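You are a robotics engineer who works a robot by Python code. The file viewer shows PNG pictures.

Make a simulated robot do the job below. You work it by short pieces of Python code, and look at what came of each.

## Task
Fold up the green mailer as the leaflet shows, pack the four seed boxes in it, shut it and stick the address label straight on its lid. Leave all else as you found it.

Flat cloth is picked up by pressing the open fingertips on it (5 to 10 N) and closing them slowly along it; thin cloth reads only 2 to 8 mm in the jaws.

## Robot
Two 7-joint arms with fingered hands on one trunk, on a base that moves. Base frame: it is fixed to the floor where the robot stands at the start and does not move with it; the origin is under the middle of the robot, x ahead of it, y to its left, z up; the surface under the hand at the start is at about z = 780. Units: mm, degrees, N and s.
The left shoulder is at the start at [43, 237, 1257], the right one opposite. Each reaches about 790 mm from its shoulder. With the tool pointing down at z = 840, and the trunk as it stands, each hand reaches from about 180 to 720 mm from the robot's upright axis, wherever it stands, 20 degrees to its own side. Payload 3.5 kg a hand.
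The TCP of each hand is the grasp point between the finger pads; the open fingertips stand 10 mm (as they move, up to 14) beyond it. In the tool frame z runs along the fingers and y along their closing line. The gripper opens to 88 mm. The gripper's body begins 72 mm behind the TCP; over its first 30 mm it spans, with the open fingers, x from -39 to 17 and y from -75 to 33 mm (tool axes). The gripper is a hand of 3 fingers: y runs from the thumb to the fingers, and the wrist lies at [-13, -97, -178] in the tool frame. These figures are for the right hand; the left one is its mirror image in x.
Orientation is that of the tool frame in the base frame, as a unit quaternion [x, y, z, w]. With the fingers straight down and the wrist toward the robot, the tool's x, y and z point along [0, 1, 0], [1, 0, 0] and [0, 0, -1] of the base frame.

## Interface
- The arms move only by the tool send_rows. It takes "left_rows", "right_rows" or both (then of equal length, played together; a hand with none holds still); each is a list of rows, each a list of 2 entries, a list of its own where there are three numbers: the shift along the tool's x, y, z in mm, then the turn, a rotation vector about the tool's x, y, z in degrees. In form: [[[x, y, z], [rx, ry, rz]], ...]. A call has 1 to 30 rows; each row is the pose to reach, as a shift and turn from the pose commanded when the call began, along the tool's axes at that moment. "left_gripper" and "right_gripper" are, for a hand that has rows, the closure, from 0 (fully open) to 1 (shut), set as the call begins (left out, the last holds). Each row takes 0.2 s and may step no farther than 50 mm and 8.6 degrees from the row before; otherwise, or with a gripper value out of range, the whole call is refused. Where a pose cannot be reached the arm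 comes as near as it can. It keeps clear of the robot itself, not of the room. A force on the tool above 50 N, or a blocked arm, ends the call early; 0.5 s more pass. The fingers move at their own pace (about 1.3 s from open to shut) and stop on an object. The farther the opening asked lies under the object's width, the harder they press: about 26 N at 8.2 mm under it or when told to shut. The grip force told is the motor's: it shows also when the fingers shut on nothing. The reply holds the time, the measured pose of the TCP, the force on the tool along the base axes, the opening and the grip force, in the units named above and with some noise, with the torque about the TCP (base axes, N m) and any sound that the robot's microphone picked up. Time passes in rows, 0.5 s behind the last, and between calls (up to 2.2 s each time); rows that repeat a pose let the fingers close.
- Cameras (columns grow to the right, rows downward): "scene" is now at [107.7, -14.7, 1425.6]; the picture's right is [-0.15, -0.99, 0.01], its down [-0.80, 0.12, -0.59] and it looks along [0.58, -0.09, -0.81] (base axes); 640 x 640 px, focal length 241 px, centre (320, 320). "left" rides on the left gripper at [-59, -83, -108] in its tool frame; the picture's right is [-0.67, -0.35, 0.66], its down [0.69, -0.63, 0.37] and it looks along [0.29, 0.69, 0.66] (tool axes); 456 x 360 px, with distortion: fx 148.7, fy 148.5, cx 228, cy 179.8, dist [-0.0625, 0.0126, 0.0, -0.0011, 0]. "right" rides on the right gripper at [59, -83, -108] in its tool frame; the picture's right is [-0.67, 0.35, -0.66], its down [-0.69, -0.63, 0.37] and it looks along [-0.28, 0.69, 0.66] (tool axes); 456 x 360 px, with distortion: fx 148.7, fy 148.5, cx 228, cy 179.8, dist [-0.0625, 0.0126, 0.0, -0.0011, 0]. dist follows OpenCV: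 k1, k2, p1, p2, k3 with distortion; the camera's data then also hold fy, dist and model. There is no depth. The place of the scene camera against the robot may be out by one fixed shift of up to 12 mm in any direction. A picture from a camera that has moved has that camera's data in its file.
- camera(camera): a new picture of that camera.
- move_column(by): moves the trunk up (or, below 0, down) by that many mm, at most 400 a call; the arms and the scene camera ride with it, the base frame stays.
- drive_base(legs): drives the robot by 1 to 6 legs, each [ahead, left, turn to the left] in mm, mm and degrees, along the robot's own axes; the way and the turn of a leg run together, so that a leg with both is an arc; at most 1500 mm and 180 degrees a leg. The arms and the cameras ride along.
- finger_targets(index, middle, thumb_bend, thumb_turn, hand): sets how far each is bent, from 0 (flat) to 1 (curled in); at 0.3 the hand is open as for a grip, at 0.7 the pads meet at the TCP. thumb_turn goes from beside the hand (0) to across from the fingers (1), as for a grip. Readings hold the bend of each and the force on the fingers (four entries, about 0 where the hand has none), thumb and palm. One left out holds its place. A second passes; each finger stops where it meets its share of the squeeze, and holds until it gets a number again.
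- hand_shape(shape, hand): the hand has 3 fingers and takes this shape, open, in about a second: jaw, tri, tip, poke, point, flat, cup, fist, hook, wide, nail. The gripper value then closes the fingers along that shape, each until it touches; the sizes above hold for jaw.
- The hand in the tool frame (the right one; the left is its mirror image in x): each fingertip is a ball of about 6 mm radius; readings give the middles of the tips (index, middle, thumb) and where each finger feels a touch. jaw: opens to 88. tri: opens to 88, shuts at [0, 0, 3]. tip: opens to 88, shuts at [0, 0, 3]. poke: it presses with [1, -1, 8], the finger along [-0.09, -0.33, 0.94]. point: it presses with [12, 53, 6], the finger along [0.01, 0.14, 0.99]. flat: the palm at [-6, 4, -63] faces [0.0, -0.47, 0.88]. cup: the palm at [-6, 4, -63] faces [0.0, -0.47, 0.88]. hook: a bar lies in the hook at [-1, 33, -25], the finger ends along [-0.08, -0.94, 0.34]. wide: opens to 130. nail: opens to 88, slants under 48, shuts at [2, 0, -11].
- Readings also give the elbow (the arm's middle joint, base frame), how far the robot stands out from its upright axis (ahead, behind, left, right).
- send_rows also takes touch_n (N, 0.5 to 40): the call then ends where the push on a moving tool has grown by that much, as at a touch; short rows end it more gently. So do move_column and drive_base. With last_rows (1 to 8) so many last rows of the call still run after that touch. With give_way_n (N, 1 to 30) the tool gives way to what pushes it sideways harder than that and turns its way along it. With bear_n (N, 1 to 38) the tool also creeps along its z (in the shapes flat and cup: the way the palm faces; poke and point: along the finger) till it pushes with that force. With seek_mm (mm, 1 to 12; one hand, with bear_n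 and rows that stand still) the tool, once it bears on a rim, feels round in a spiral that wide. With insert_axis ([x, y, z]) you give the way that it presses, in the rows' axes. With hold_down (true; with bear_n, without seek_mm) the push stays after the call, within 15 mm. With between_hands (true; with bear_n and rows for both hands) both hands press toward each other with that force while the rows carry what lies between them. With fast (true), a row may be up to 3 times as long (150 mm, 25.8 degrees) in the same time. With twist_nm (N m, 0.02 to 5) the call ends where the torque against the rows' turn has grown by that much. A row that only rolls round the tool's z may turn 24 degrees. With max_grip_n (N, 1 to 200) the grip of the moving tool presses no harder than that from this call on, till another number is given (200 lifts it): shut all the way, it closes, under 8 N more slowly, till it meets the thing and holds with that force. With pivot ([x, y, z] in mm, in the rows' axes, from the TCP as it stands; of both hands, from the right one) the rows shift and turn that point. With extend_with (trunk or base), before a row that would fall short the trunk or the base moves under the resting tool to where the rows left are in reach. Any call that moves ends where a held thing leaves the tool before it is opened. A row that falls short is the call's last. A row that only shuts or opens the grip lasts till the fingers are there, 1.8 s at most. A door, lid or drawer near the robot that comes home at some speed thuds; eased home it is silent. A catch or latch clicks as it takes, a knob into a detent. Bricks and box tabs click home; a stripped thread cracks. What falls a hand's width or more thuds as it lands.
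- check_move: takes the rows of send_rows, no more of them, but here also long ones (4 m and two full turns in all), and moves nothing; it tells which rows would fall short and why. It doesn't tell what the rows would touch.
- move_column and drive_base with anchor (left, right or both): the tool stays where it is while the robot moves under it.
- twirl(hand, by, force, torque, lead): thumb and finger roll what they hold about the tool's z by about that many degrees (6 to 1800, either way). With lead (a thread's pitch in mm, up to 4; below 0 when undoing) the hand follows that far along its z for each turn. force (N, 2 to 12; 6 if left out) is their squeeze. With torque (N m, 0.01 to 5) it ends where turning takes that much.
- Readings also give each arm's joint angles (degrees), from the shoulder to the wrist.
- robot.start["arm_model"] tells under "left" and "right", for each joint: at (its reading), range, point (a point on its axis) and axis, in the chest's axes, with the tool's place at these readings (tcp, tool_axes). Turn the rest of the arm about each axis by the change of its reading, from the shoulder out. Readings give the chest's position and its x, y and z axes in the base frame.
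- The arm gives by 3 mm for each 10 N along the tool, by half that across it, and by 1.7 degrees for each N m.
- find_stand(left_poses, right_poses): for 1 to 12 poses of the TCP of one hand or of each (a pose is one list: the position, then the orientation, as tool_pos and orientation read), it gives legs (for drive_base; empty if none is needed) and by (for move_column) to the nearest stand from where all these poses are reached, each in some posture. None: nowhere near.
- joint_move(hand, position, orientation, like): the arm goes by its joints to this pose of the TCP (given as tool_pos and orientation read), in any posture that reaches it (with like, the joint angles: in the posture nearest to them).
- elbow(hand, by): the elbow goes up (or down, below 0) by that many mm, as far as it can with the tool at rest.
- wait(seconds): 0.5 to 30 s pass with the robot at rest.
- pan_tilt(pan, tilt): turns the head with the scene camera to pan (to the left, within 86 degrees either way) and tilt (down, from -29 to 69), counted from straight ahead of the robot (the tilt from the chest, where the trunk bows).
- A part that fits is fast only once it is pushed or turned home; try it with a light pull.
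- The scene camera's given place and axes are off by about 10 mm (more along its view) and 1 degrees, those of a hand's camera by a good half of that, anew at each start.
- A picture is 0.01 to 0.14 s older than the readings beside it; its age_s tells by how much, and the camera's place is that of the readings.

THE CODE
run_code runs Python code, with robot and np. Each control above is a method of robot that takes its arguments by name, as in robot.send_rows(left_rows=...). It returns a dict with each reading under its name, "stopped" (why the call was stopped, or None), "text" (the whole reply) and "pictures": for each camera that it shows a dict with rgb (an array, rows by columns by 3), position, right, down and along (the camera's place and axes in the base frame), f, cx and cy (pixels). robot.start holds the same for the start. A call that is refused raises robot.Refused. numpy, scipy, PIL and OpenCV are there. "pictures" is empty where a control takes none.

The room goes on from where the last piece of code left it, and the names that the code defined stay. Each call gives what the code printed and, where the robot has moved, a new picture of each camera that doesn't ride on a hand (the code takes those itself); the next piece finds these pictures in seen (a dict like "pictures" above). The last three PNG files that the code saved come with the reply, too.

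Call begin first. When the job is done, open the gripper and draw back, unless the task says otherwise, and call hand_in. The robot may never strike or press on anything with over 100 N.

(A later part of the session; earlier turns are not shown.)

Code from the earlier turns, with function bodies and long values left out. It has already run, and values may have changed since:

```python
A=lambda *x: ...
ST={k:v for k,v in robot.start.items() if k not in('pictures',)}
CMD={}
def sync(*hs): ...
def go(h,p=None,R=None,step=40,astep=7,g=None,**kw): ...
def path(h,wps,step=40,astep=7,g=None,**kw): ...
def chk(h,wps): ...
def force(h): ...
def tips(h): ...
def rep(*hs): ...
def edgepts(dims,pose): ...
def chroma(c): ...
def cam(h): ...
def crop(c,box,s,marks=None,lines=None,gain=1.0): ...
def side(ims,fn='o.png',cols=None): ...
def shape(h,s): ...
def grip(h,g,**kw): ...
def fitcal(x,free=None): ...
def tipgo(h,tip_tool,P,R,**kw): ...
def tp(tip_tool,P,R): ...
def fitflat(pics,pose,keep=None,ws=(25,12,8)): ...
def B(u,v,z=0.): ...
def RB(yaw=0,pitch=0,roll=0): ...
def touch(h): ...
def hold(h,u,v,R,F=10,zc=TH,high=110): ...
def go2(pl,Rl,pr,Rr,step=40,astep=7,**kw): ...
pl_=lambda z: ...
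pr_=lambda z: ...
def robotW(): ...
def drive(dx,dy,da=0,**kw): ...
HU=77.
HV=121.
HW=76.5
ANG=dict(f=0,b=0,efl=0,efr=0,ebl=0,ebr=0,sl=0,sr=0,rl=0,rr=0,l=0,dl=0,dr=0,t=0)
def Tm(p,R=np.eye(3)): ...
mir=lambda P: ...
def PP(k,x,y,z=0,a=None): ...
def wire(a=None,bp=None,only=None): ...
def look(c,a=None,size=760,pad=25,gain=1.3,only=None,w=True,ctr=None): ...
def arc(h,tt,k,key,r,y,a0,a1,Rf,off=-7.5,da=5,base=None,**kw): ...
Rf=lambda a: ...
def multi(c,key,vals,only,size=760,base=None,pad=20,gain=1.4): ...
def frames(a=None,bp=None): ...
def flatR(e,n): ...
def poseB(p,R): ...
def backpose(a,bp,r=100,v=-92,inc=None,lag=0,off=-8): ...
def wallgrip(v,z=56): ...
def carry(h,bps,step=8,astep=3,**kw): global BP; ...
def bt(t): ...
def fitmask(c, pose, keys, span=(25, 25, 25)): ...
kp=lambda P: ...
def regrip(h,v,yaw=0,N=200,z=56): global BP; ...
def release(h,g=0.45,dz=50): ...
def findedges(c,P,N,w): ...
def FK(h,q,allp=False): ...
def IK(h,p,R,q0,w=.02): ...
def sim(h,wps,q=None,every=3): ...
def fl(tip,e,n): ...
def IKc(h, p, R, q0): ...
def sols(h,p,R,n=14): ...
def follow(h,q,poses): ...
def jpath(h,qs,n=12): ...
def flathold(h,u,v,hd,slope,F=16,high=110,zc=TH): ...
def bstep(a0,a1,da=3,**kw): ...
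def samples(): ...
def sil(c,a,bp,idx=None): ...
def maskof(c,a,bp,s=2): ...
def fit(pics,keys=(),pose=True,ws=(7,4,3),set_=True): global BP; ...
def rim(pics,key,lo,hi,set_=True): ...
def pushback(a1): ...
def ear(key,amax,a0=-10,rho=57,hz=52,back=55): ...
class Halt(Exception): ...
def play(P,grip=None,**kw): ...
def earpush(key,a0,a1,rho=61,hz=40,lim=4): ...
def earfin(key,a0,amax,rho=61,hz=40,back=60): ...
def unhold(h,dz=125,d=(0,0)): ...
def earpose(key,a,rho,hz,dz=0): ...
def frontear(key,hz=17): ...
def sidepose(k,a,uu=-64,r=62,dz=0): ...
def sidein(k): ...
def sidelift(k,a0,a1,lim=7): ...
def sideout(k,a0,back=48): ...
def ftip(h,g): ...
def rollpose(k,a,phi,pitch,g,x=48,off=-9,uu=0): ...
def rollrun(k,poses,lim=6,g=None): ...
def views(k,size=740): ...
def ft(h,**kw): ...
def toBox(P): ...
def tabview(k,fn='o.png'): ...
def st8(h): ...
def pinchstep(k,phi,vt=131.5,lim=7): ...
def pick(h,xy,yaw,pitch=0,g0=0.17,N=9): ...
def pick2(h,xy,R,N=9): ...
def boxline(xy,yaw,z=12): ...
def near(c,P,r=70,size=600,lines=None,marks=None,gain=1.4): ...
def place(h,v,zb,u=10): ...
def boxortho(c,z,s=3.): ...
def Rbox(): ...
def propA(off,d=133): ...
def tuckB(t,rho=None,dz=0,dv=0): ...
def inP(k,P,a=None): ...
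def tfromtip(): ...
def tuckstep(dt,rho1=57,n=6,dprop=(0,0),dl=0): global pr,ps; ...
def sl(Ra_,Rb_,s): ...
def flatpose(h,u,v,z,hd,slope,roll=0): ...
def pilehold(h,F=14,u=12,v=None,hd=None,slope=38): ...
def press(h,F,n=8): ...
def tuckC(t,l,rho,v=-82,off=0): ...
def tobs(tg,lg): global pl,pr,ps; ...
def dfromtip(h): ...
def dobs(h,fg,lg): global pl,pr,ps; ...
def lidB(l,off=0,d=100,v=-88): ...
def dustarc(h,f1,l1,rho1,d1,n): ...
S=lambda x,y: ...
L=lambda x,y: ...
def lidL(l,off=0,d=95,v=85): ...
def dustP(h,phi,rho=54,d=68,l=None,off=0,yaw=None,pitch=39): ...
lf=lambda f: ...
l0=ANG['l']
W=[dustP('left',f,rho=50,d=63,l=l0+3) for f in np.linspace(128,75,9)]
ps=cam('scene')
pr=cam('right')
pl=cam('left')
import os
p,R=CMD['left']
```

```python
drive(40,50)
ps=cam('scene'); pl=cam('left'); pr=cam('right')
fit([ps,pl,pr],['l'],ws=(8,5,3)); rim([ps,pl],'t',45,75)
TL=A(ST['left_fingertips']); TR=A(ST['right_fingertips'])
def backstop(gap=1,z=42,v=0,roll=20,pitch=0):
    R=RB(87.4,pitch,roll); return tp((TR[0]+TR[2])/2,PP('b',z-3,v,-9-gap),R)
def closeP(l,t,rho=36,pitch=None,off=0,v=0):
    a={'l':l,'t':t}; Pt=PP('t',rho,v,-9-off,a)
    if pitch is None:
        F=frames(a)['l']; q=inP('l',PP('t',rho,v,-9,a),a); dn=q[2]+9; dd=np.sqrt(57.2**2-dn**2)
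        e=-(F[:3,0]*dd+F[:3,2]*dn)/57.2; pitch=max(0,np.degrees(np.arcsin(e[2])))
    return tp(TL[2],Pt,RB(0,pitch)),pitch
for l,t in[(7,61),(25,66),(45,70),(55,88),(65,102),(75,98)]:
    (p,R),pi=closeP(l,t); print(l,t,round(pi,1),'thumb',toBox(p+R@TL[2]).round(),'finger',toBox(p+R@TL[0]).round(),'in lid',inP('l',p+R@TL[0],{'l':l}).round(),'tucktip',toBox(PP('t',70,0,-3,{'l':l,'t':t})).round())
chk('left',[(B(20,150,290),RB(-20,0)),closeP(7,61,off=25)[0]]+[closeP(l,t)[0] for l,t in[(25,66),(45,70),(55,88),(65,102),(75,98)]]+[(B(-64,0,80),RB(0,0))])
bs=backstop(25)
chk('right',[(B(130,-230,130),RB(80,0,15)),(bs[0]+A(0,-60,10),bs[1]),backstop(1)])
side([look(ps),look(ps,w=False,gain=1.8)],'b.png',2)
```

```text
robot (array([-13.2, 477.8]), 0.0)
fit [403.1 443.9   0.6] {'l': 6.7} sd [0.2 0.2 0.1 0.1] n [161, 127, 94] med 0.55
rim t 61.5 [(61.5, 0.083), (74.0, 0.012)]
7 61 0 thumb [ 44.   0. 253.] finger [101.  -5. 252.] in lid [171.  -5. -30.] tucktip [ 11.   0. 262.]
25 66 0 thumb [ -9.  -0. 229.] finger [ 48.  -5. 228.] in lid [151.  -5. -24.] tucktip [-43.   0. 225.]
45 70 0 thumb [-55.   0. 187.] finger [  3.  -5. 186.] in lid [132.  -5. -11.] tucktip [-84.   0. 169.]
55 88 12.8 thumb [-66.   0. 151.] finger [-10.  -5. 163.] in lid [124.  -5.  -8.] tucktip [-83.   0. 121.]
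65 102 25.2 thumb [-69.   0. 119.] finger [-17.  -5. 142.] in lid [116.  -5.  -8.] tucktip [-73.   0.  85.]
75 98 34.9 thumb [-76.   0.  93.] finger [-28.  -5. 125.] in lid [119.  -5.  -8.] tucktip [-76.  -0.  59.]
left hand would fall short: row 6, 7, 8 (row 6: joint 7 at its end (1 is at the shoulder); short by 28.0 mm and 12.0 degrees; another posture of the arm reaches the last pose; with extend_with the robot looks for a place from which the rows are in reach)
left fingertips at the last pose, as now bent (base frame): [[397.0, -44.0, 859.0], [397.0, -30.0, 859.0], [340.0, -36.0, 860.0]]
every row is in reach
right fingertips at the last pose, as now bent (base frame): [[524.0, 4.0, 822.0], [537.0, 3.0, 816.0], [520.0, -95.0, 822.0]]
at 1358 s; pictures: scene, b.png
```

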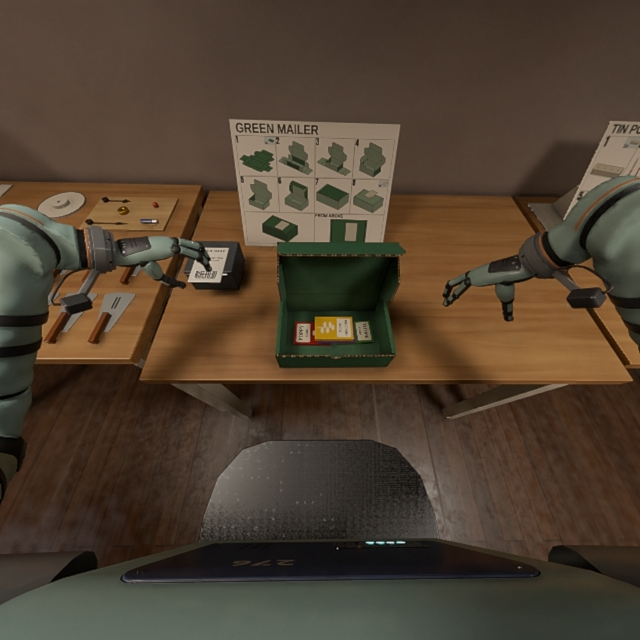

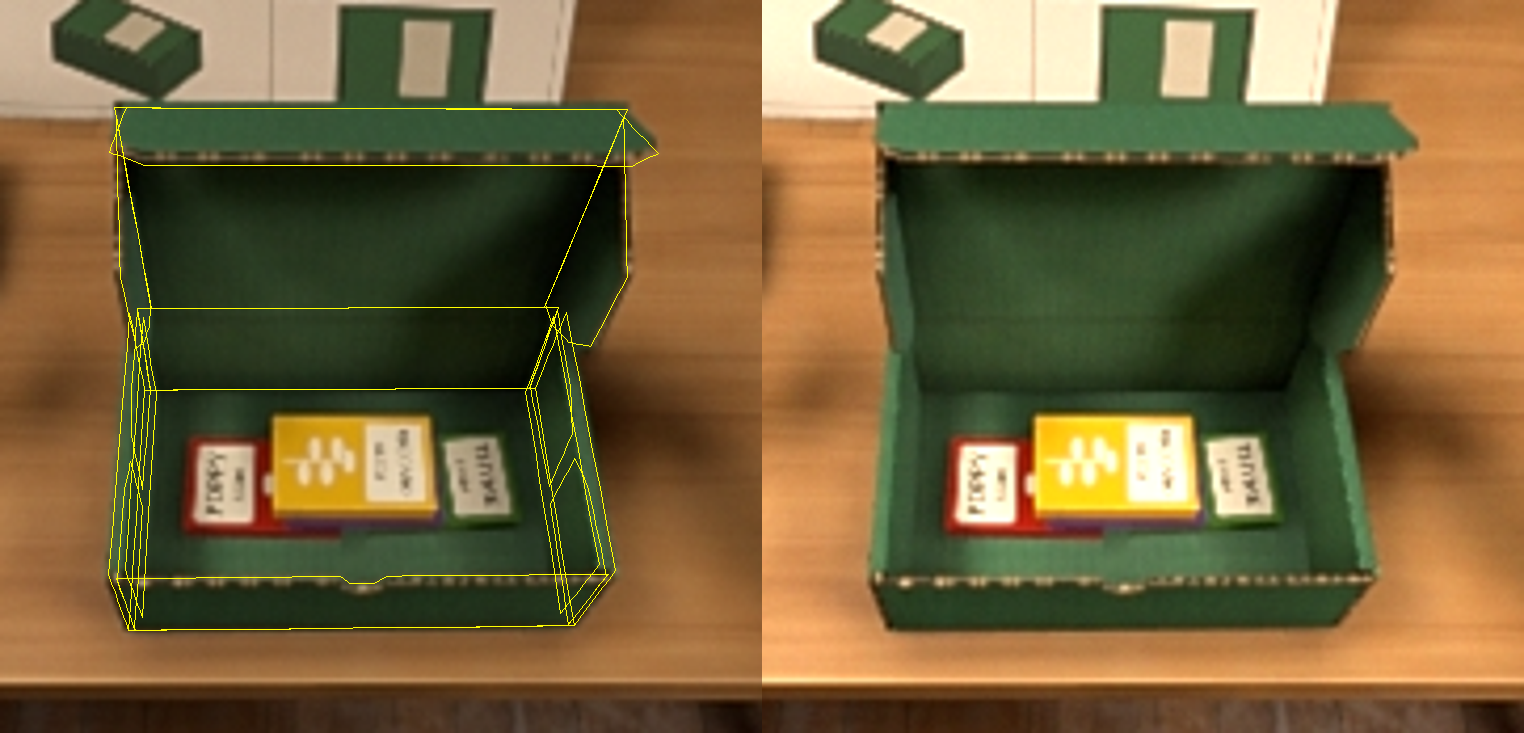

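```python
grip('left',0.25); TL=A(ST['left_fingertips']); print(TL)
def closeP(l,t,rho=36,pitch=None,off=0,v=0):
    a={'l':l,'t':t}; Pt=PP('t',rho,v,-9-off,a); D=TL[:2,1].mean()-TL[2,1]
    if pitch is None:
        F=frames(a)['l']; q=inP('l',PP('t',rho,v,-9,a),a); dn=q[2]+9; dd=np.sqrt(D**2-dn**2)
        e=-(F[:3,0]*dd+F[:3,2]*dn)/D; pitch=max(0,np.degrees(np.arcsin(e[2])+np.arctan2(TL[:2,2].max()-TL[2,2],D)))
    return tp(TL[2],Pt,RB(0,pitch)),pitch
for l,t in[(7,61),(25,66),(45,70),(55,88),(65,102),(75,98)]:
    (p,R),pi=closeP(l,t); print(l,t,round(pi,1),'thumb',toBox(p+R@TL[2]).round(),'finger',toBox(p+R@TL[0]).round(),'in lid',inP('l',p+R@TL[0],{'l':l}).round())
chk('left',[(B(20,150,290),RB(-20,0)),closeP(7,61,off=25)[0]]+[closeP(l,t)[0] for l,t in[(25,66),(45,70),(55,88),(65,102),(75,98)]]+[(B(-64,0,80),RB(0,0))])
print(fit([ps,pl,pr],['l','b'],ws=(5,3),set_=False)[0]['b'])
side([look(pl),look(pr),look(pl,w=False,gain=1.8),look(pr,w=False,gain=1.8)],'b.png',2)
```

```text
[[ -4.4  38.7   3.9]
 [  8.8  39.2   3.2]
 [  0.9 -39.3   1.6]]
7 61 0 thumb [ 44.   0. 253.] finger [122.  -5. 250.] in lid [168.  -5. -51.]
25 66 0 thumb [ -9.  -0. 229.] finger [ 69.  -5. 227.] in lid [142.  -5. -42.]
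45 70 0 thumb [-55.   0. 187.] finger [ 23.  -5. 185.] in lid [117.  -5. -26.]
55 88 0 thumb [-66.   0. 151.] finger [ 12.  -5. 149.] in lid [ 98.  -5. -11.]
65 102 9.3 thumb [-69.   0. 119.] finger [  8.  -5. 129.] in lid [88. -5. -9.]
75 98 19.1 thumb [-76.   0.  93.] finger [ -2.  -5. 117.] in lid [91. -5. -9.]
every row is in reach
left fingertips at the last pose, as now bent (base frame): [[406.0, -44.0, 857.0], [407.0, -30.0, 858.0], [328.0, -35.0, 859.0]]
fit [403.6 444.3   0.6] {'l': -1.8, 'b': 92.2} sd [0.2 0.2 0.1 0.9 0.5] n [158, 143, 95] med 0.57
92.24424689588696
at 1359 s; pictures: scene, b.png
```

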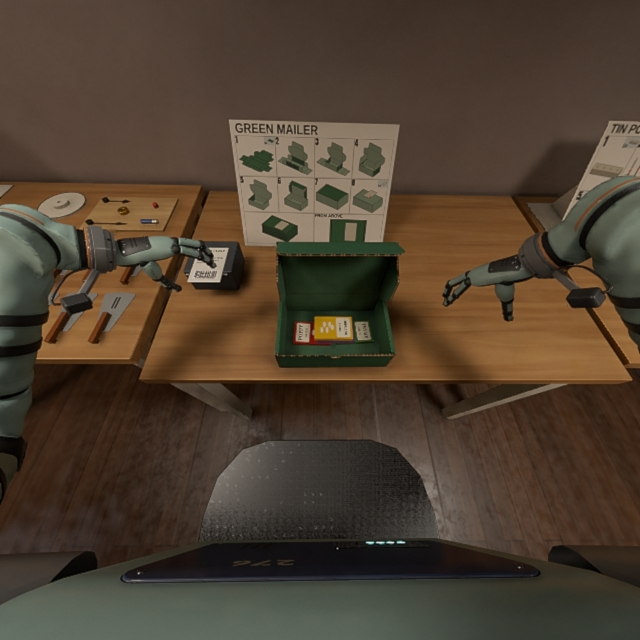

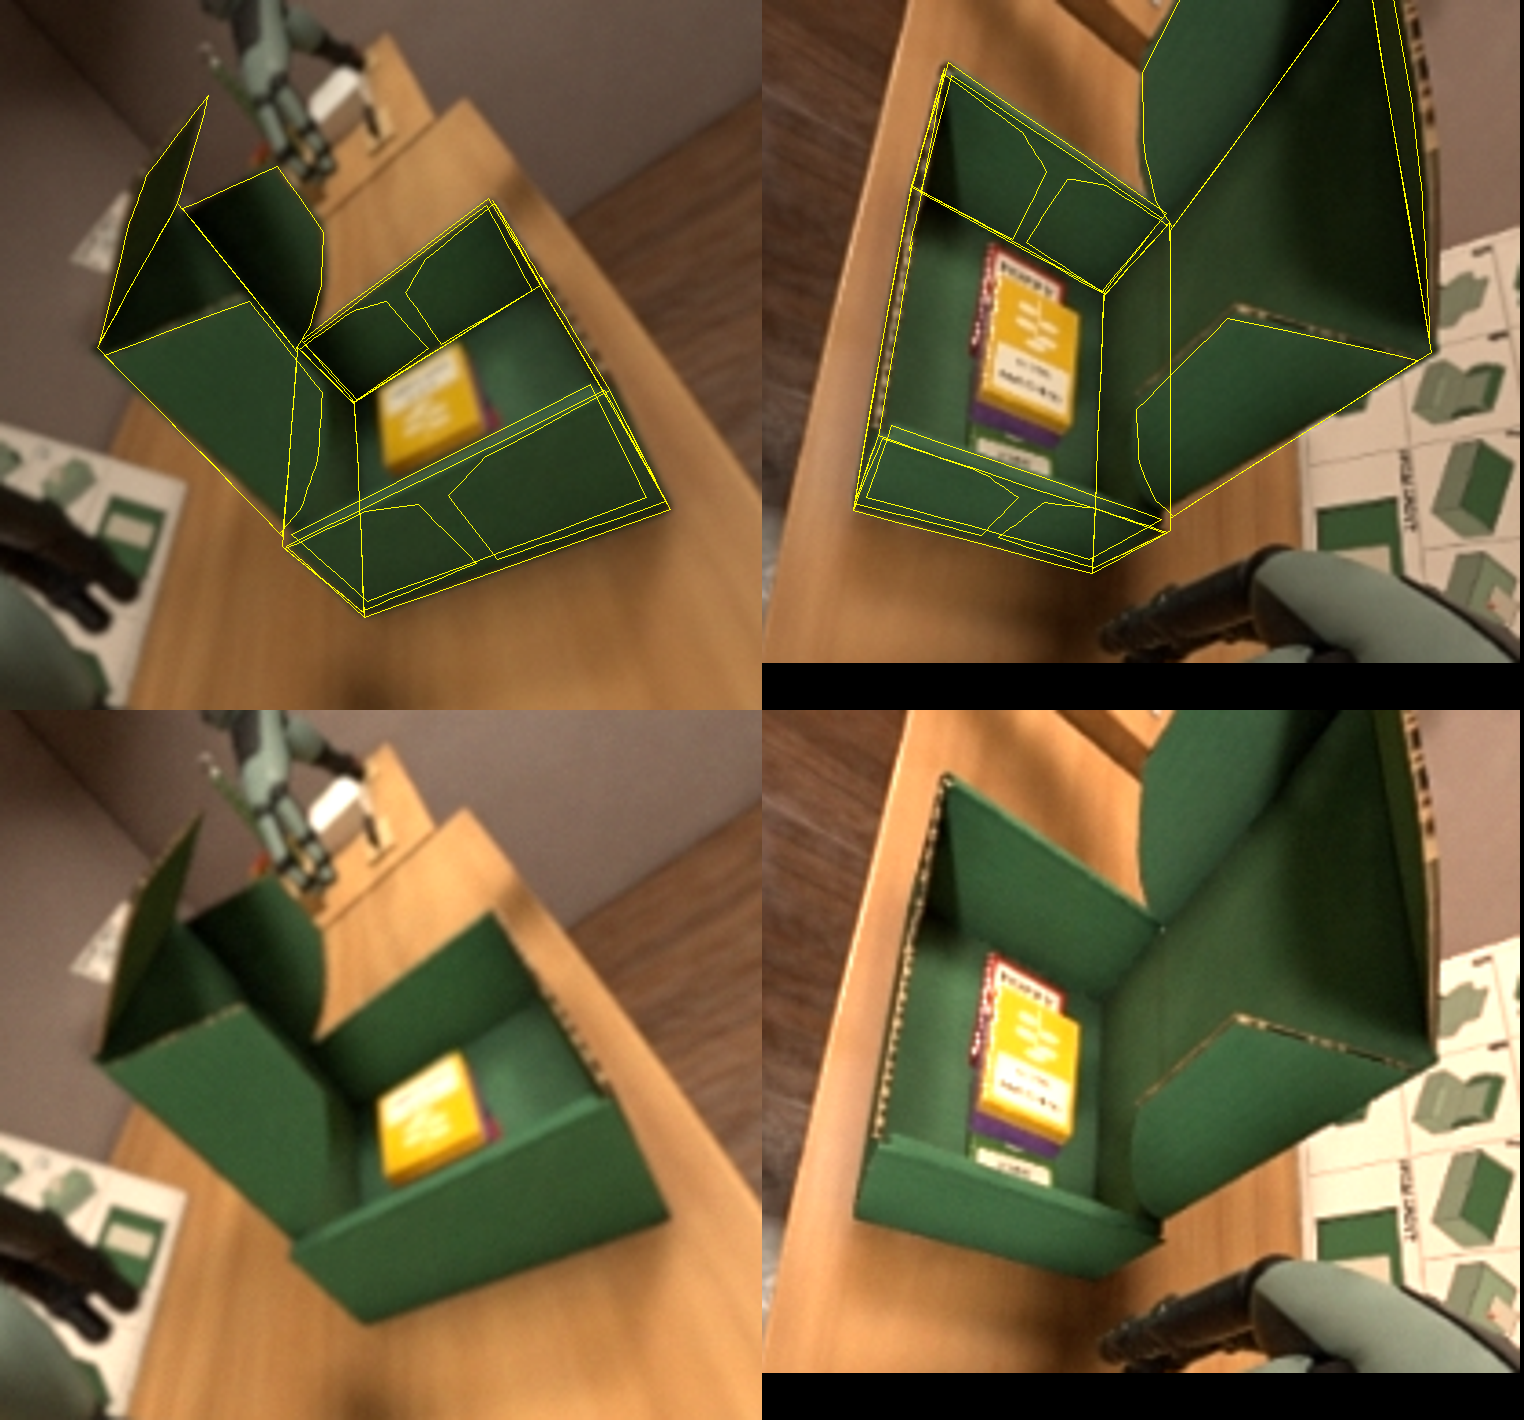

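```python
fit([ps,pl,pr],['l','b','t'],ws=(5,4,3)); rim([ps,pr],'t',45,80)
def cP(al,t,**k): return closeP(al+90-ANG['b'],t,**k)[0]   # al: lid angle from the vertical
al0=ANG['l']+ANG['b']-90; t0=ANG['t']; print(al0,t0)
path('left',[(B(0,190,280),RB(-35,5)),(B(50,110,295),RB(-10,0)),cP(al0,t0,off=25)],step=25)
path('left',[cP(al0,t0,off=4)],step=8)
ps=cam('scene'); pl=cam('left'); pr=cam('right')
print(inP('t',tips('left')[2]).round(1))
side([look(ps),look(pl),look(pr)],'b.png',2)
```

```text
fit [403.5 444.3   0.6] {'l': -4.8, 'b': 94.1, 't': 67.1} sd [0.2 0.2 0.1 0.6 0.4 0.5] n [153, 144, 110] med 0.51
rim t 66.0 [(66.0, 0.083), (64.0, 0.009)]
-0.7581679426144632 66.0
[ 36.5  -0.2 -13. ]
at 1364 s; pictures: scene, b.png
```

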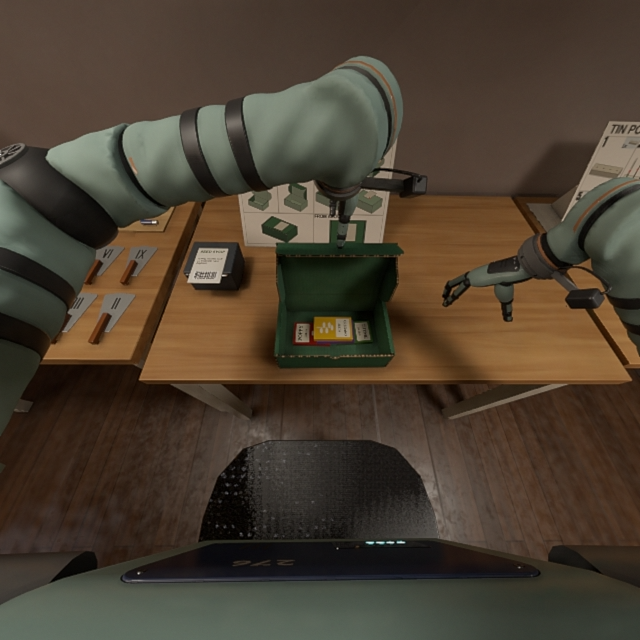

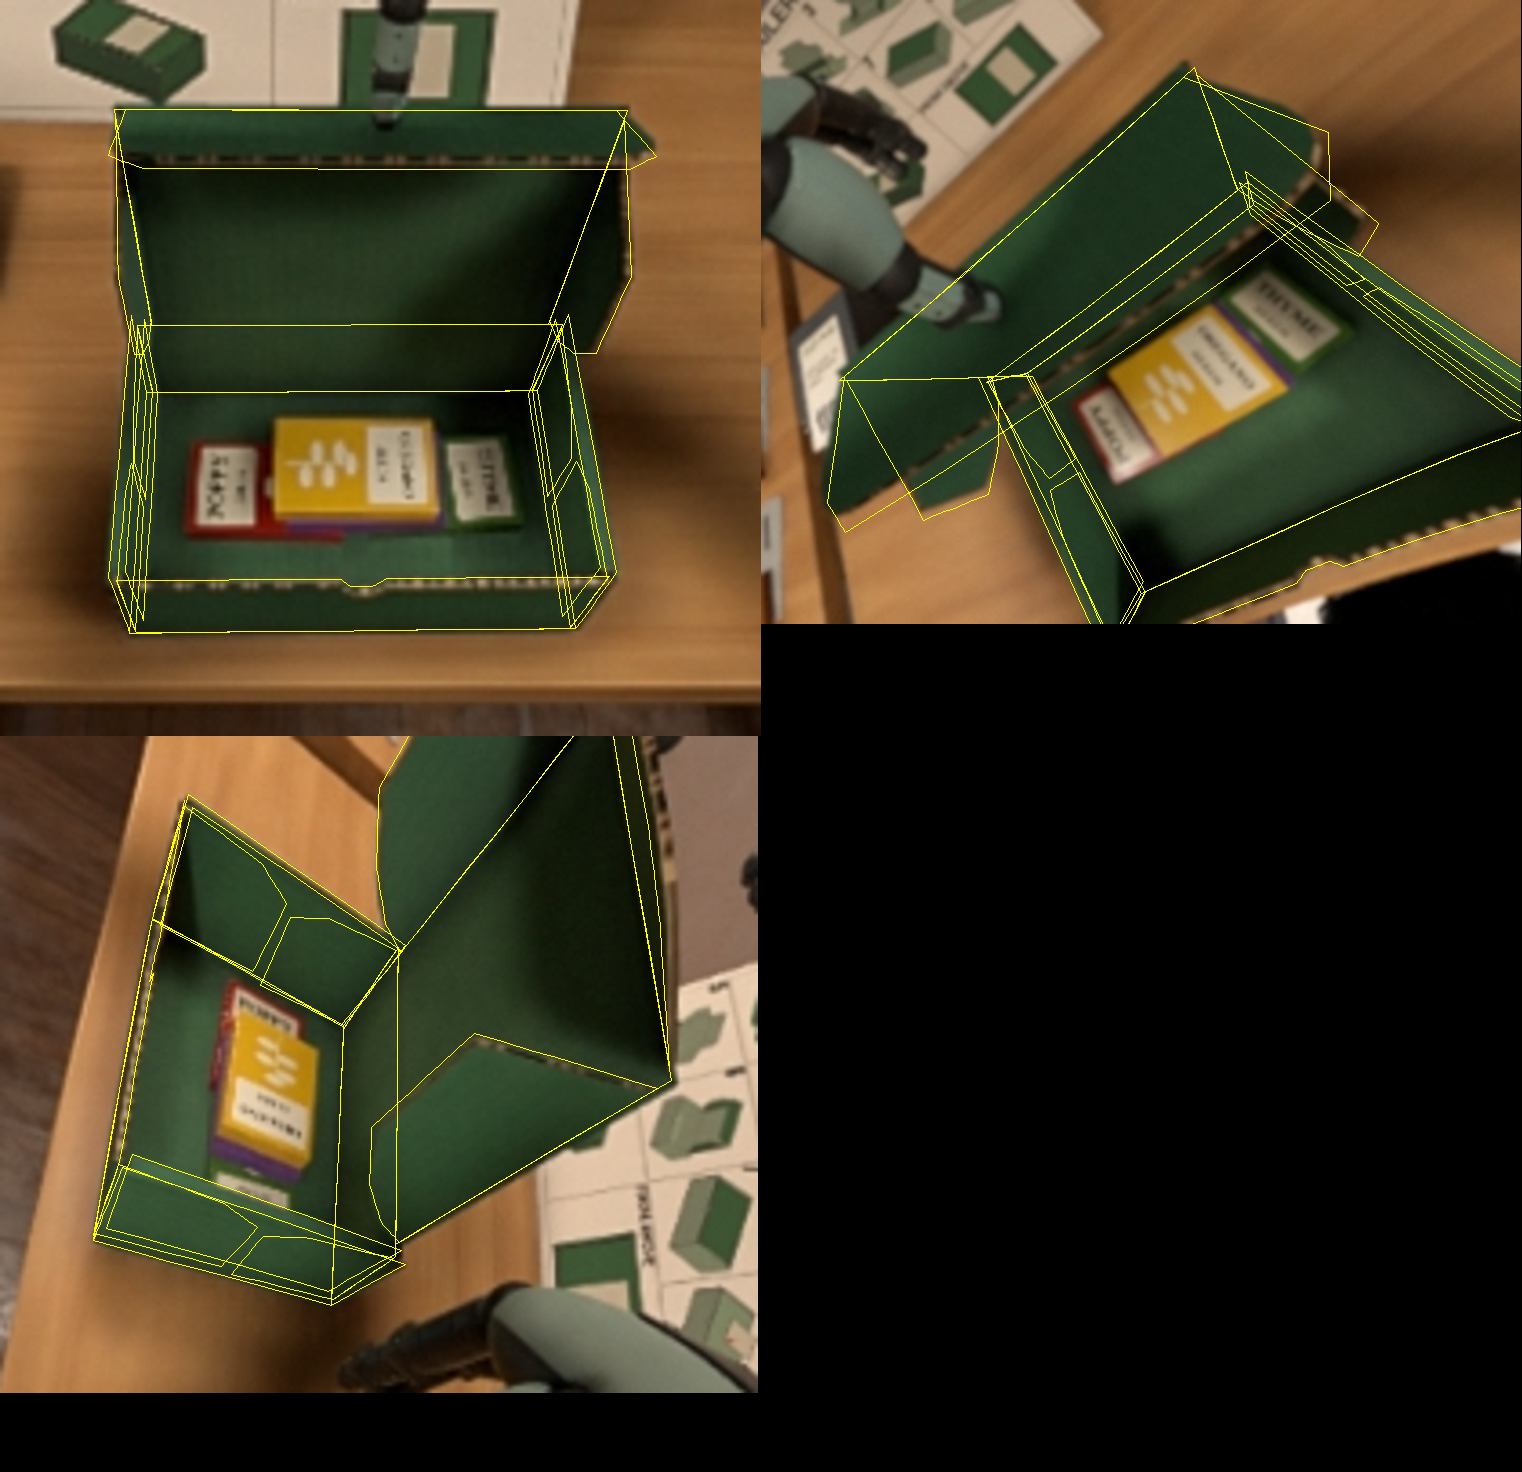

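```python
print(HW,HU,HV)
HW0=HW
for hw in(72,74,76.5,78):
    HW=hw; ANG.update(b=91,l=0,t=62); print(hw,end=' '); fit([ps,pl,pr],['l','b','t'],ws=(6,4,3),set_=False)
HW=HW0
ANG.update(b=91,l=0,t=62); fit([ps,pl,pr],['l','b'],ws=(6,4,3)); rim([ps,pl],'t',45,80)
side([look(ps),look(pl),look(pr)],'b.png',2)
```

```text
76.5 77.0 121.0
72 fit [403.2 444.7   0.7] {'l': -5.1, 'b': 93.1, 't': 63.8} sd [0.2 0.2 0.1 0.8 0.6 0.9] n [163, 58, 106] med 0.42
74 fit [403.3 444.7   0.5] {'l': -4.2, 'b': 92.8, 't': 64.4} sd [0.2 0.2 0.1 0.8 0.6 0.7] n [159, 56, 96] med 0.42
76.5 fit [403.4 444.6   0.3] {'l': -3.1, 'b': 92.4, 't': 65.0} sd [0.3 0.2 0.1 0.8 0.6 0.9] n [154, 53, 89] med 0.45
78 fit [403.3 444.5   0.4] {'l': -2.6, 'b': 92.3, 't': 66.4} sd [0.3 0.2 0.1 0.8 0.6 0.8] n [153, 53, 93] med 0.47
fit [403.3 445.1   0.5] {'l': -1.2, 'b': 91.2} sd [0.3 0.2 0.1 0.7 0.5] n [159, 52, 92] med 0.42
rim t 64.5 [(65.5, 0.08), (62.5, 0.063)]
at 1364 s; pictures: b.png
```

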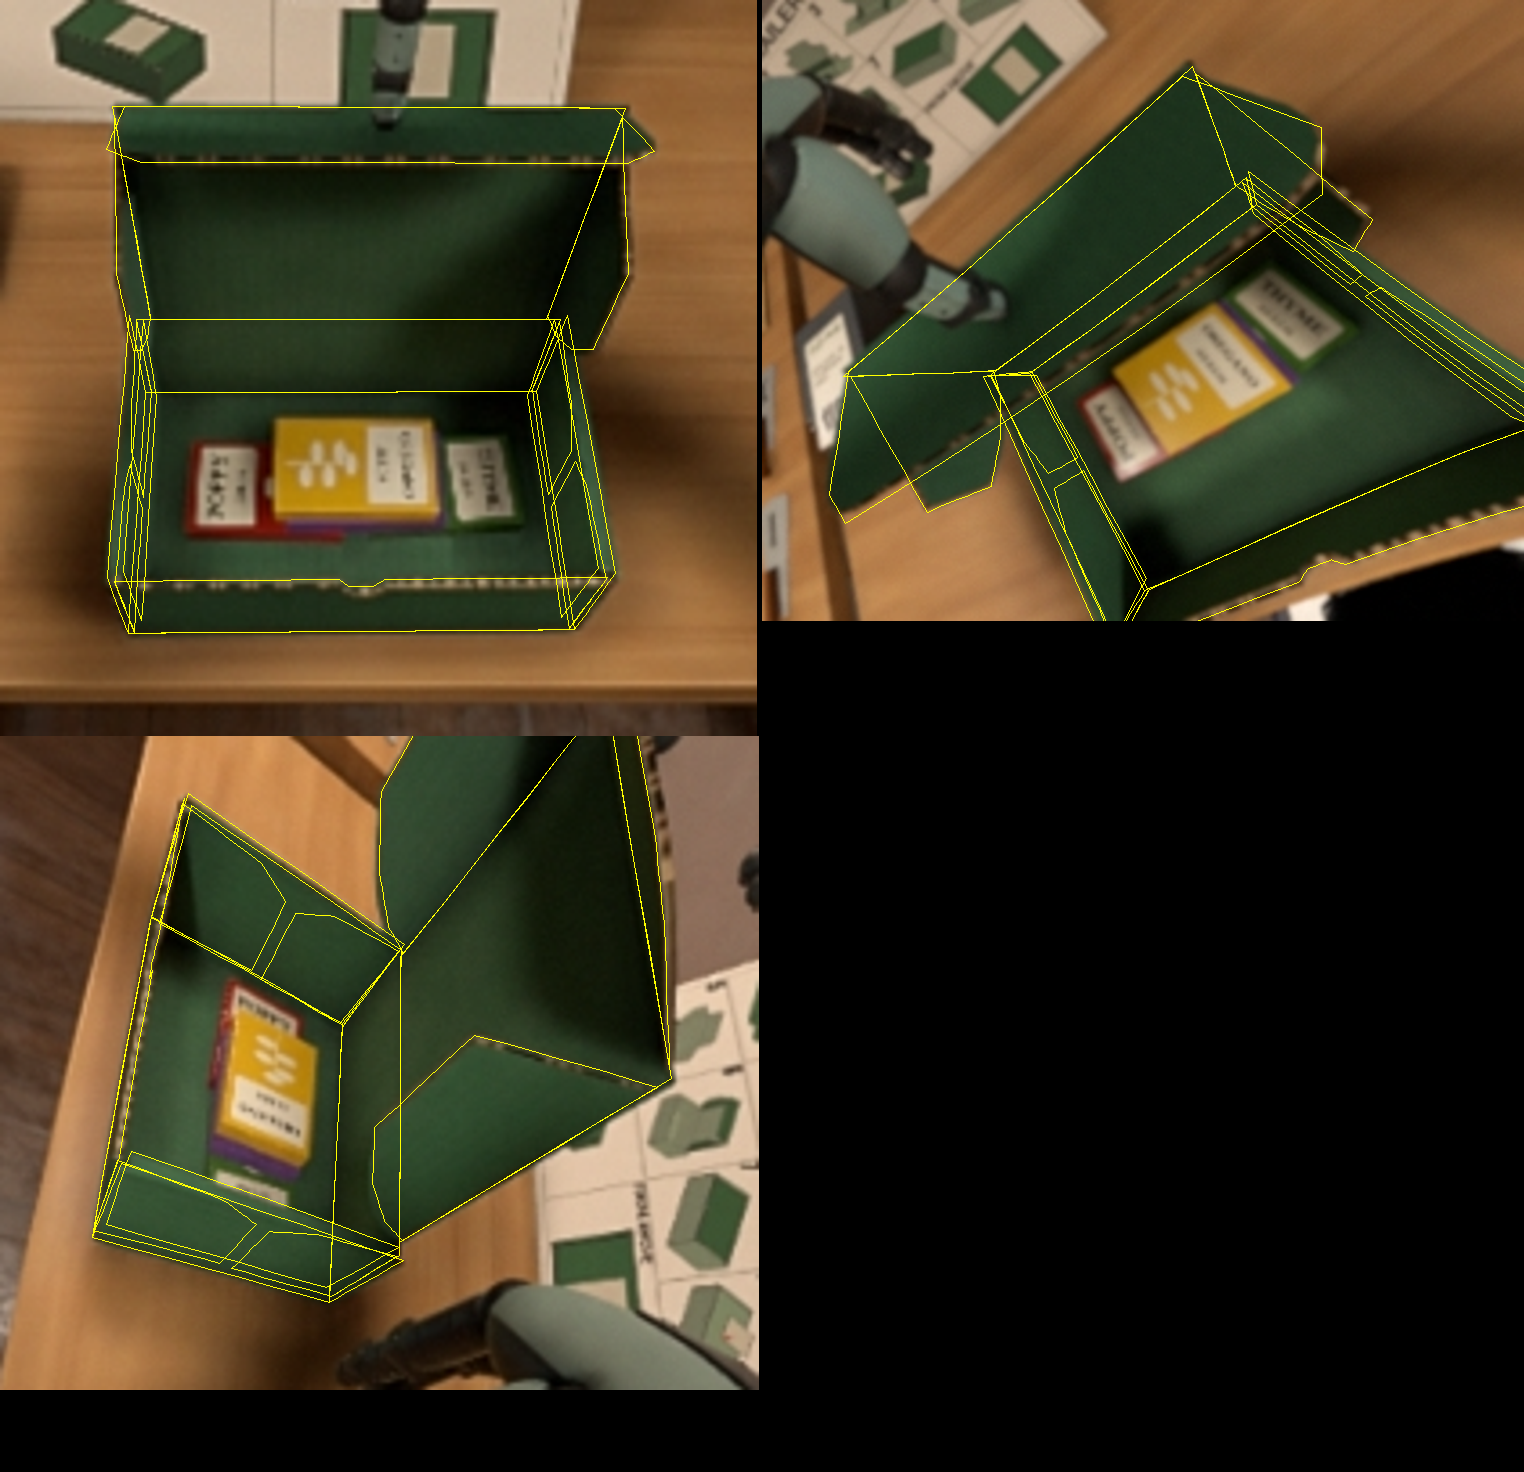

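```python
al0=ANG['l']+ANG['b']-90
W=[cP(a,np.interp(a,[al0,al0+10,35],[64.5,76,76])) for a in np.linspace(al0,35,20)]
r=play({'left':W},touch_n=6)
def cobs(al,t,keys=('l','b')):
    global ps,pl,pr
    print('F',force('left').round(1),ST['left_finger forces'],'| right',force('right').round(1),ST['right_finger forces'])
    ps=cam('scene'); pl=cam('left'); pr=cam('right')
    ANG.update(l=al+90-ANG['b'],t=t); fit([ps,pl,pr],list(keys),ws=(8,5,3))
    q=inP('t',tips('left')[2],{'t':0}); tt=np.degrees(np.arctan2(q[2],q[0])+np.arcsin(9/np.hypot(q[0],q[2])))
    rim([ps,pl,pr],'t',t-15,t+15,False); ANG['t']=tt
    print('al',round(ANG['l']+ANG['b']-90,1),'t from thumb',round(tt,1),'thumb',inP('t',tips('left')[2]).round(1),'fingers',inP('l',tips('left')[0]).round(1),inP('l',tips('left')[1]).round(1),'tuck tip',toBox(PP('t',70,0,-3)).round(1))
    side([look(ps),look(pl),look(pr),look(pl,w=False,gain=1.8)],'b.png',2)
cobs(35,76)
```

```text
F [ 0.5 -0.6  1.5] [0.0, 0.0, 0.0, 0.1, 1.5, 0.0] | right [-0.7 -0.6  0.6] [0.0, 0.1, 0.0, 0.1, 0.0, 0.0]
fit [403.4 444.1   0.4] {'l': 30.3, 'b': 92.3} sd [0.3 0.2 0.1 0.6 0.5] n [114, 41, 85] med 0.48
rim t 79.0 [(86.0, 0.008), (71.0, 0.011), (74.5, 0.012)]
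al 32.7 t from thumb 80.5 thumb [41.8  0.3 -9. ] fingers [121.9  -4.3 -25.9] [122.2   8.9 -26.7] tuck tip [-72.6  -0.  180.9]
at 1369 s; pictures: scene, b.png
```

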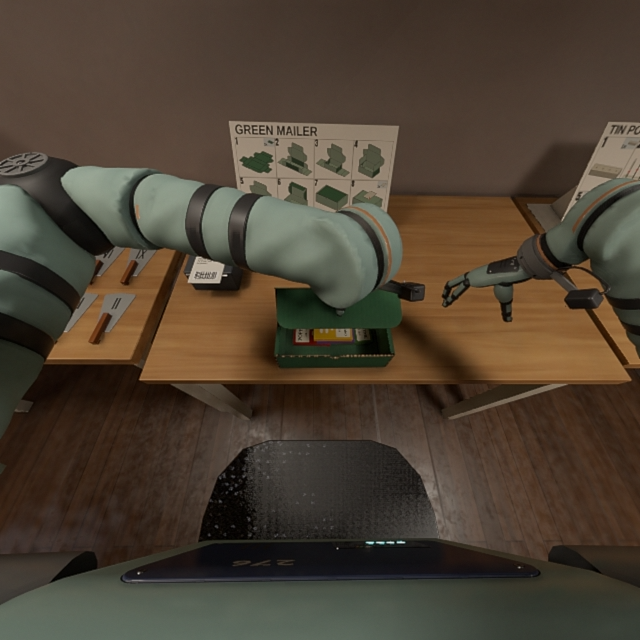

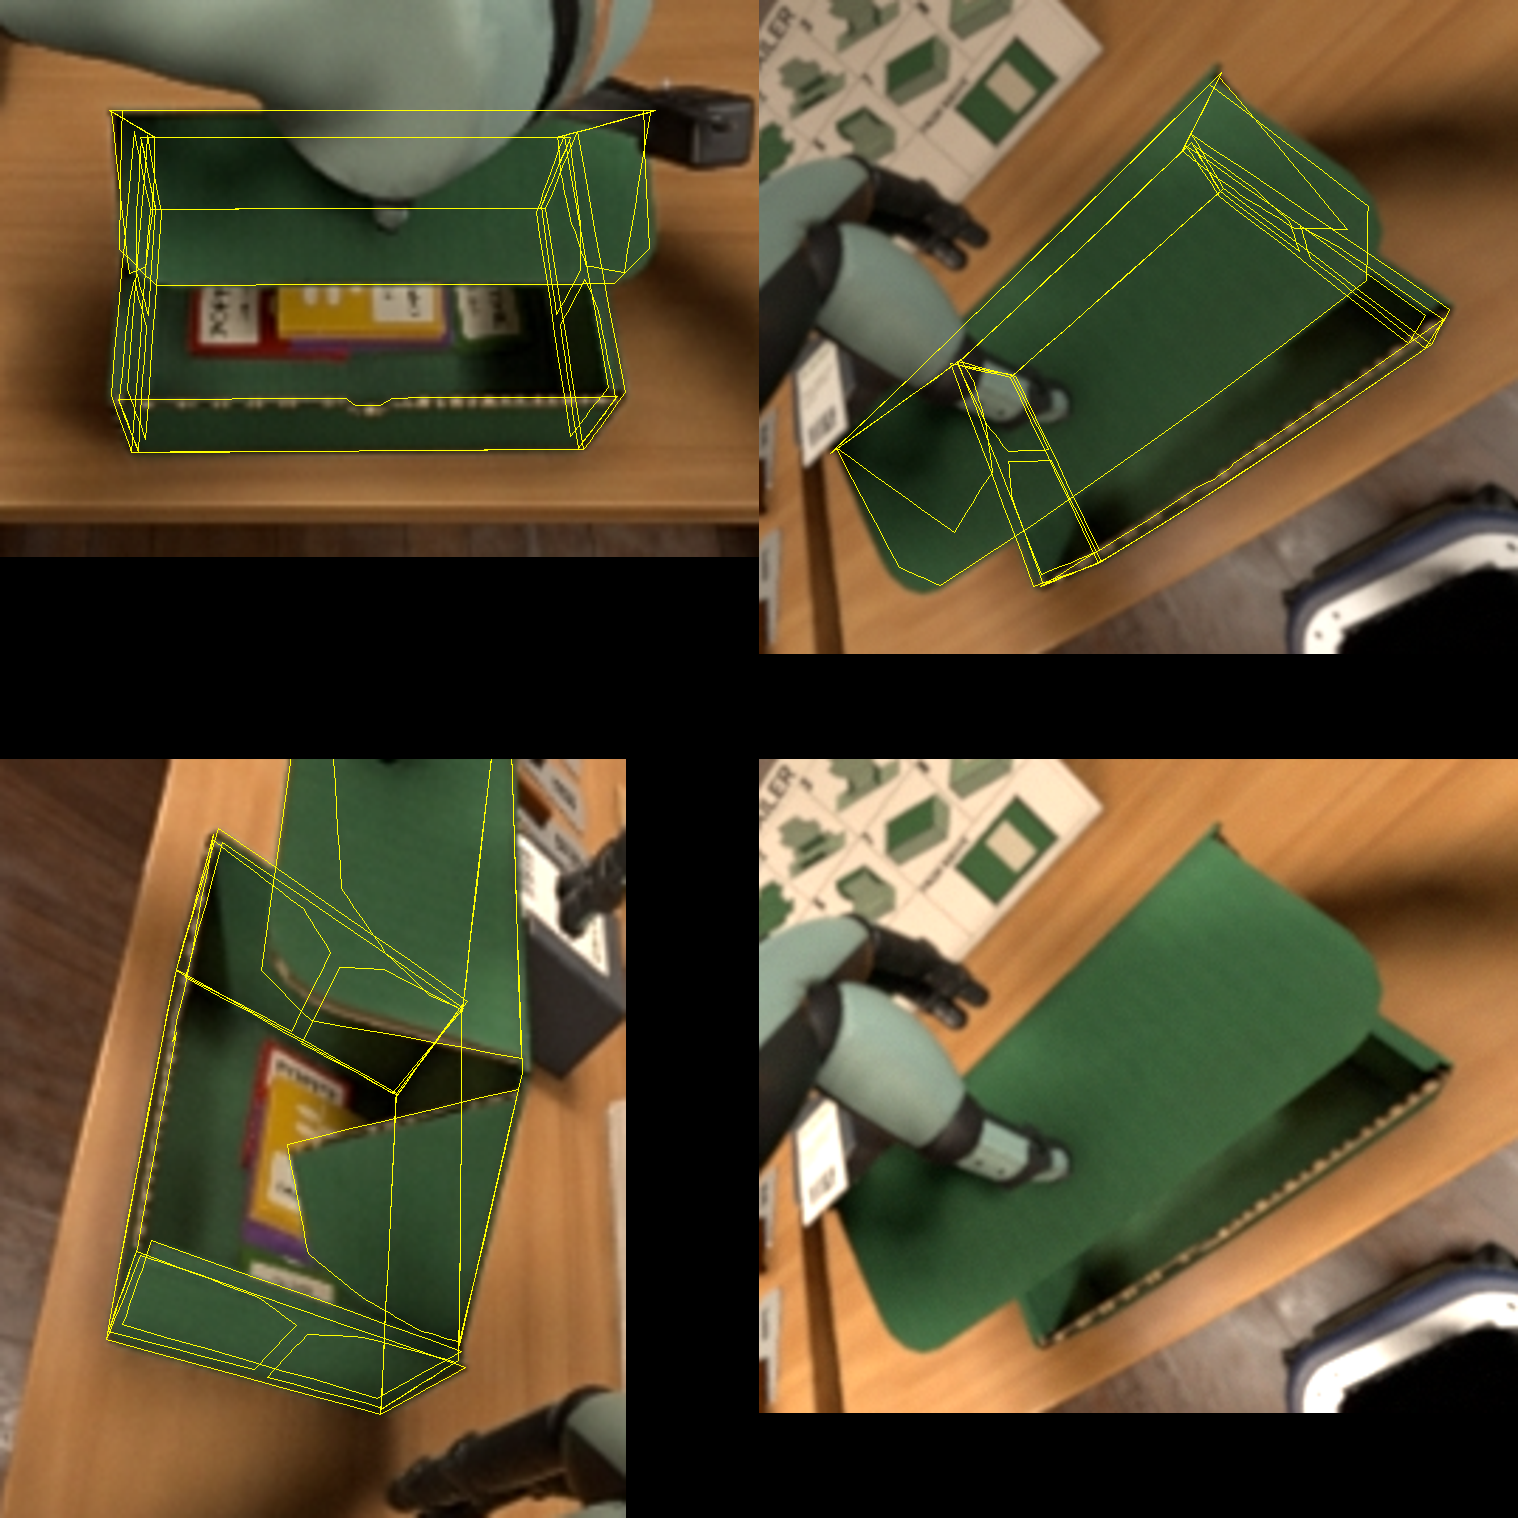

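```python
bs=backstop(30,z=24)
path('right',[(B(60,-270,150),RB(70,0,5)),(B(140,-200,110),RB(84,0,18)),(bs[0]+A(0,-50,25),bs[1]),bs],step=25)
path('right',[backstop(8,z=22)],step=8)
r=go('right',*backstop(1,z=22),step=1.5,touch_n=2)
print([toBox(t).round(1).tolist() for t in tips('right')])
cobs(33,78)
```

```text
[[86.6, 49.0, 23.5], [99.3, 49.0, 17.8], [86.4, -50.8, 24.2]]
F [-0.8 -0.6  0.9] [0.0, 0.0, 0.1, 0.0, 1.4, 0.1] | right [-0.1 -0.3 -0.3] [0.0, 0.1, 0.0, 0.0, 0.0, 0.1]
fit [403.4 443.1   0.5] {'l': 29.1, 'b': 93.0} sd [0.3 0.2 0.1 0.3 0.2] n [108, 32, 64] med 0.41
rim t 82.0 [(87.5, 0.005), (75.0, 0.008), (63.0, 0.0)]
al 32.1 t from thumb 81.6 thumb [42.7  1.5 -9. ] fingers [122.5  -2.6 -25.4] [122.7  10.6 -26.2] tuck tip [-71.9   0.  181.1]
at 1376 s; pictures: scene, b.png
```

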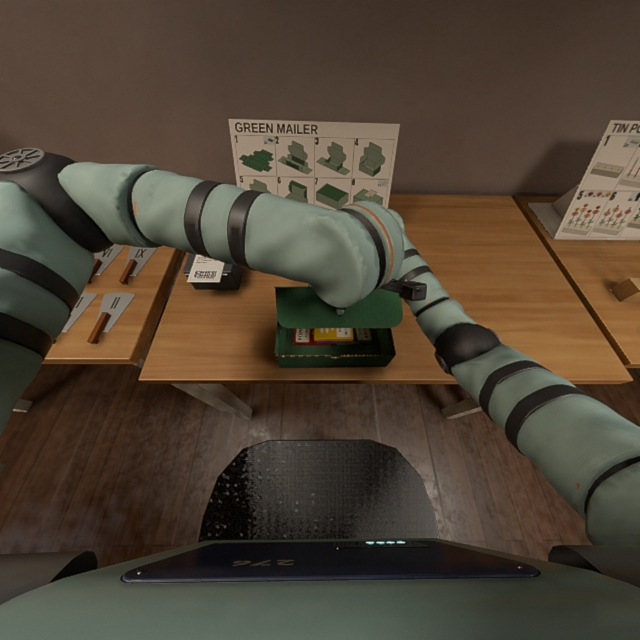

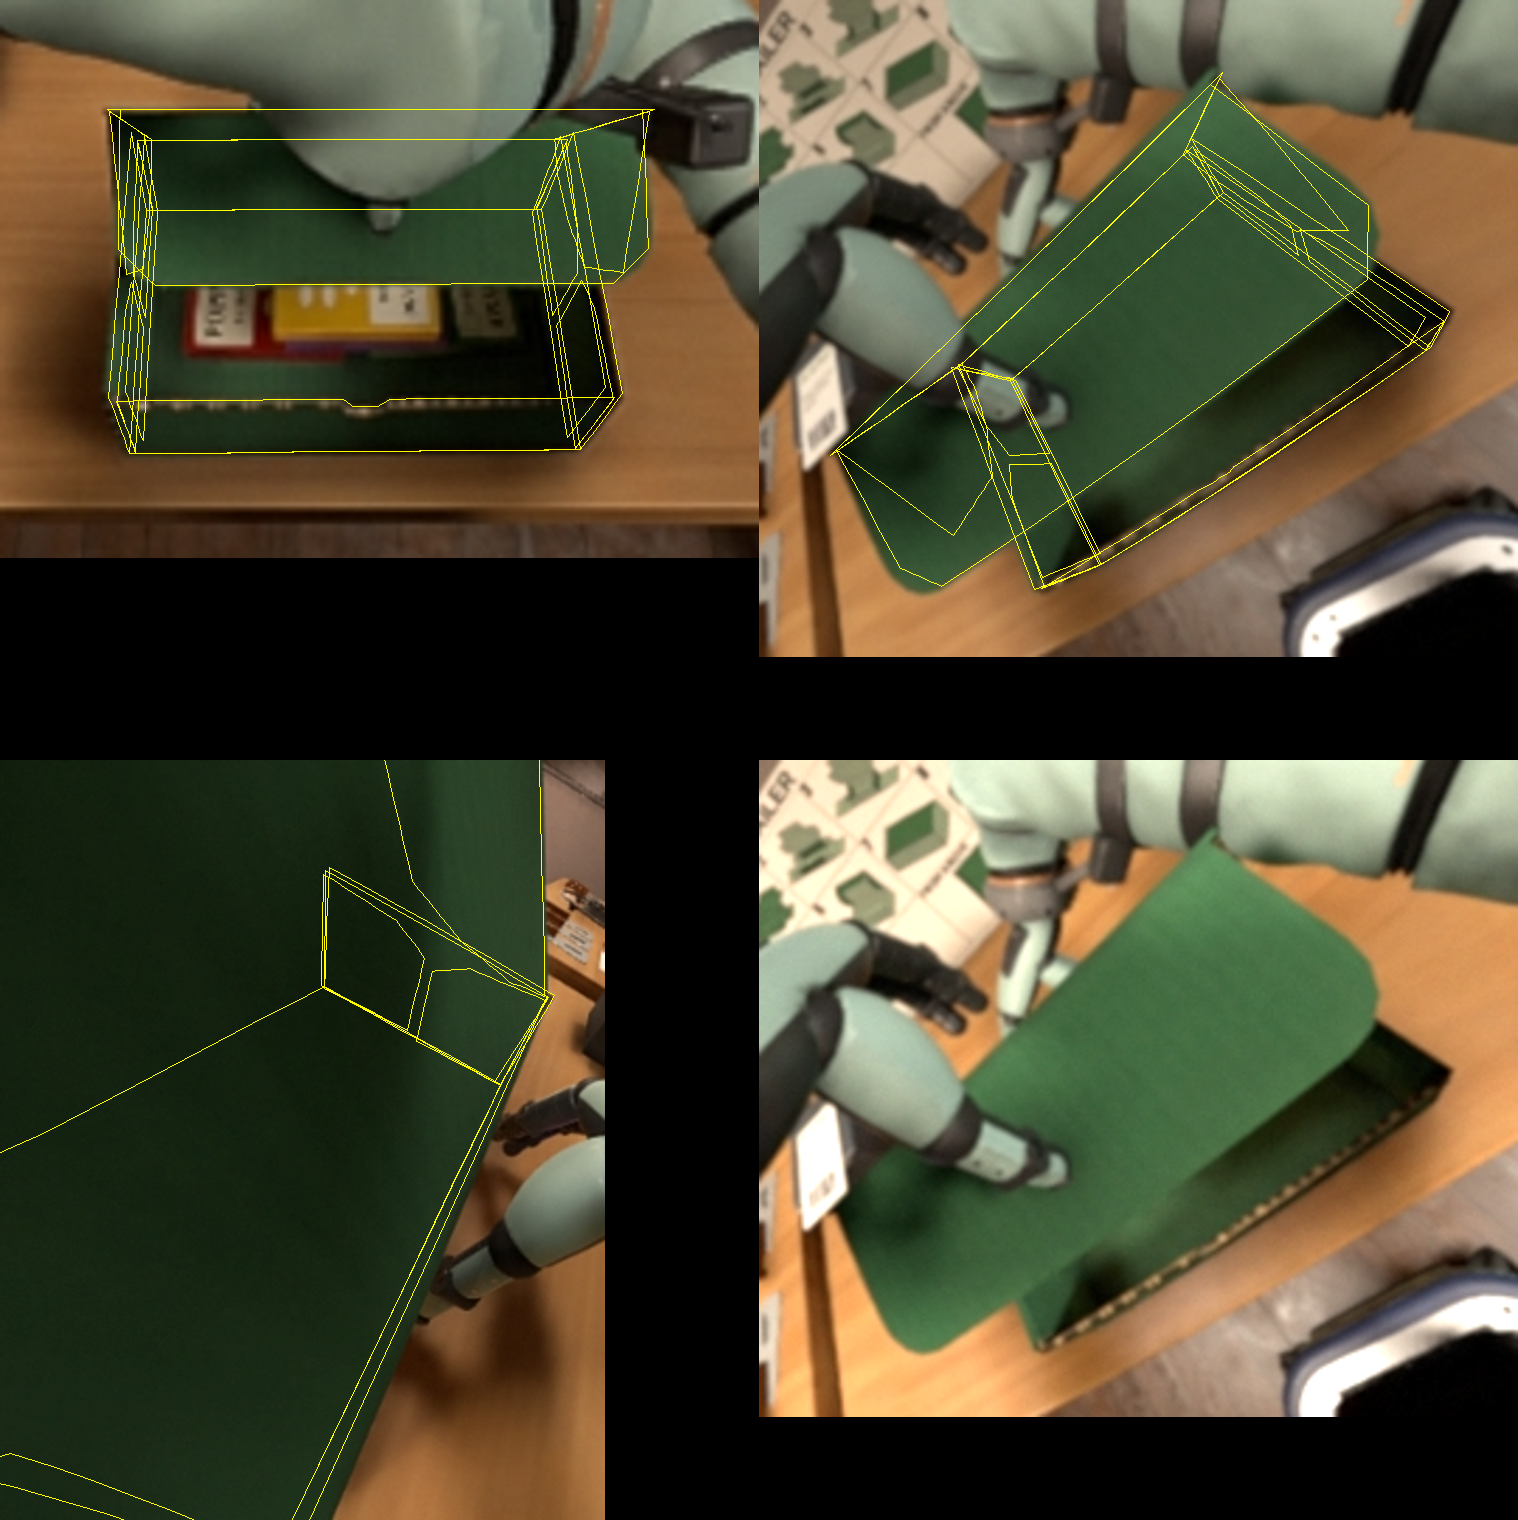

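```python
ANG['b']=91.5
sync('left')
W=[cP(a,np.interp(a,[33,52],[79,98]),rho=np.interp(a,[33,52],[42,39])) for a in np.linspace(33,52,14)]
print((W[0][0]-CMD['left'][0]).round(1))
r=play({'left':W},touch_n=9)
cobs(52,96)
```

```text
[-0.6 -2.7 -1.2]
F [-3.1  0.   2.6] [0.0, 0.0, 0.0, 0.1, 3.3, 0.0] | right [0.9 1.  0.2] [0.0, 0.0, 0.1, 0.0, 0.8, 0.0]
fit [406.1 442.9   0.6] {'l': 48.7, 'b': 93.1} sd [0.3 0.2 0.1 0.3 0.2] n [87, 74, 55] med 0.5
rim t 89.5 [(81.0, 0.025), (89.5, 0.067), (101.5, 0.001)]
al 51.8 t from thumb 96.7 thumb [41.2 -0.8 -9. ] fingers [92.2 -5.1 -7.4] [92.2  8.1 -8.3] tuck tip [-84.2   0.  113.9]
at 1379 s; pictures: scene, b.png
```

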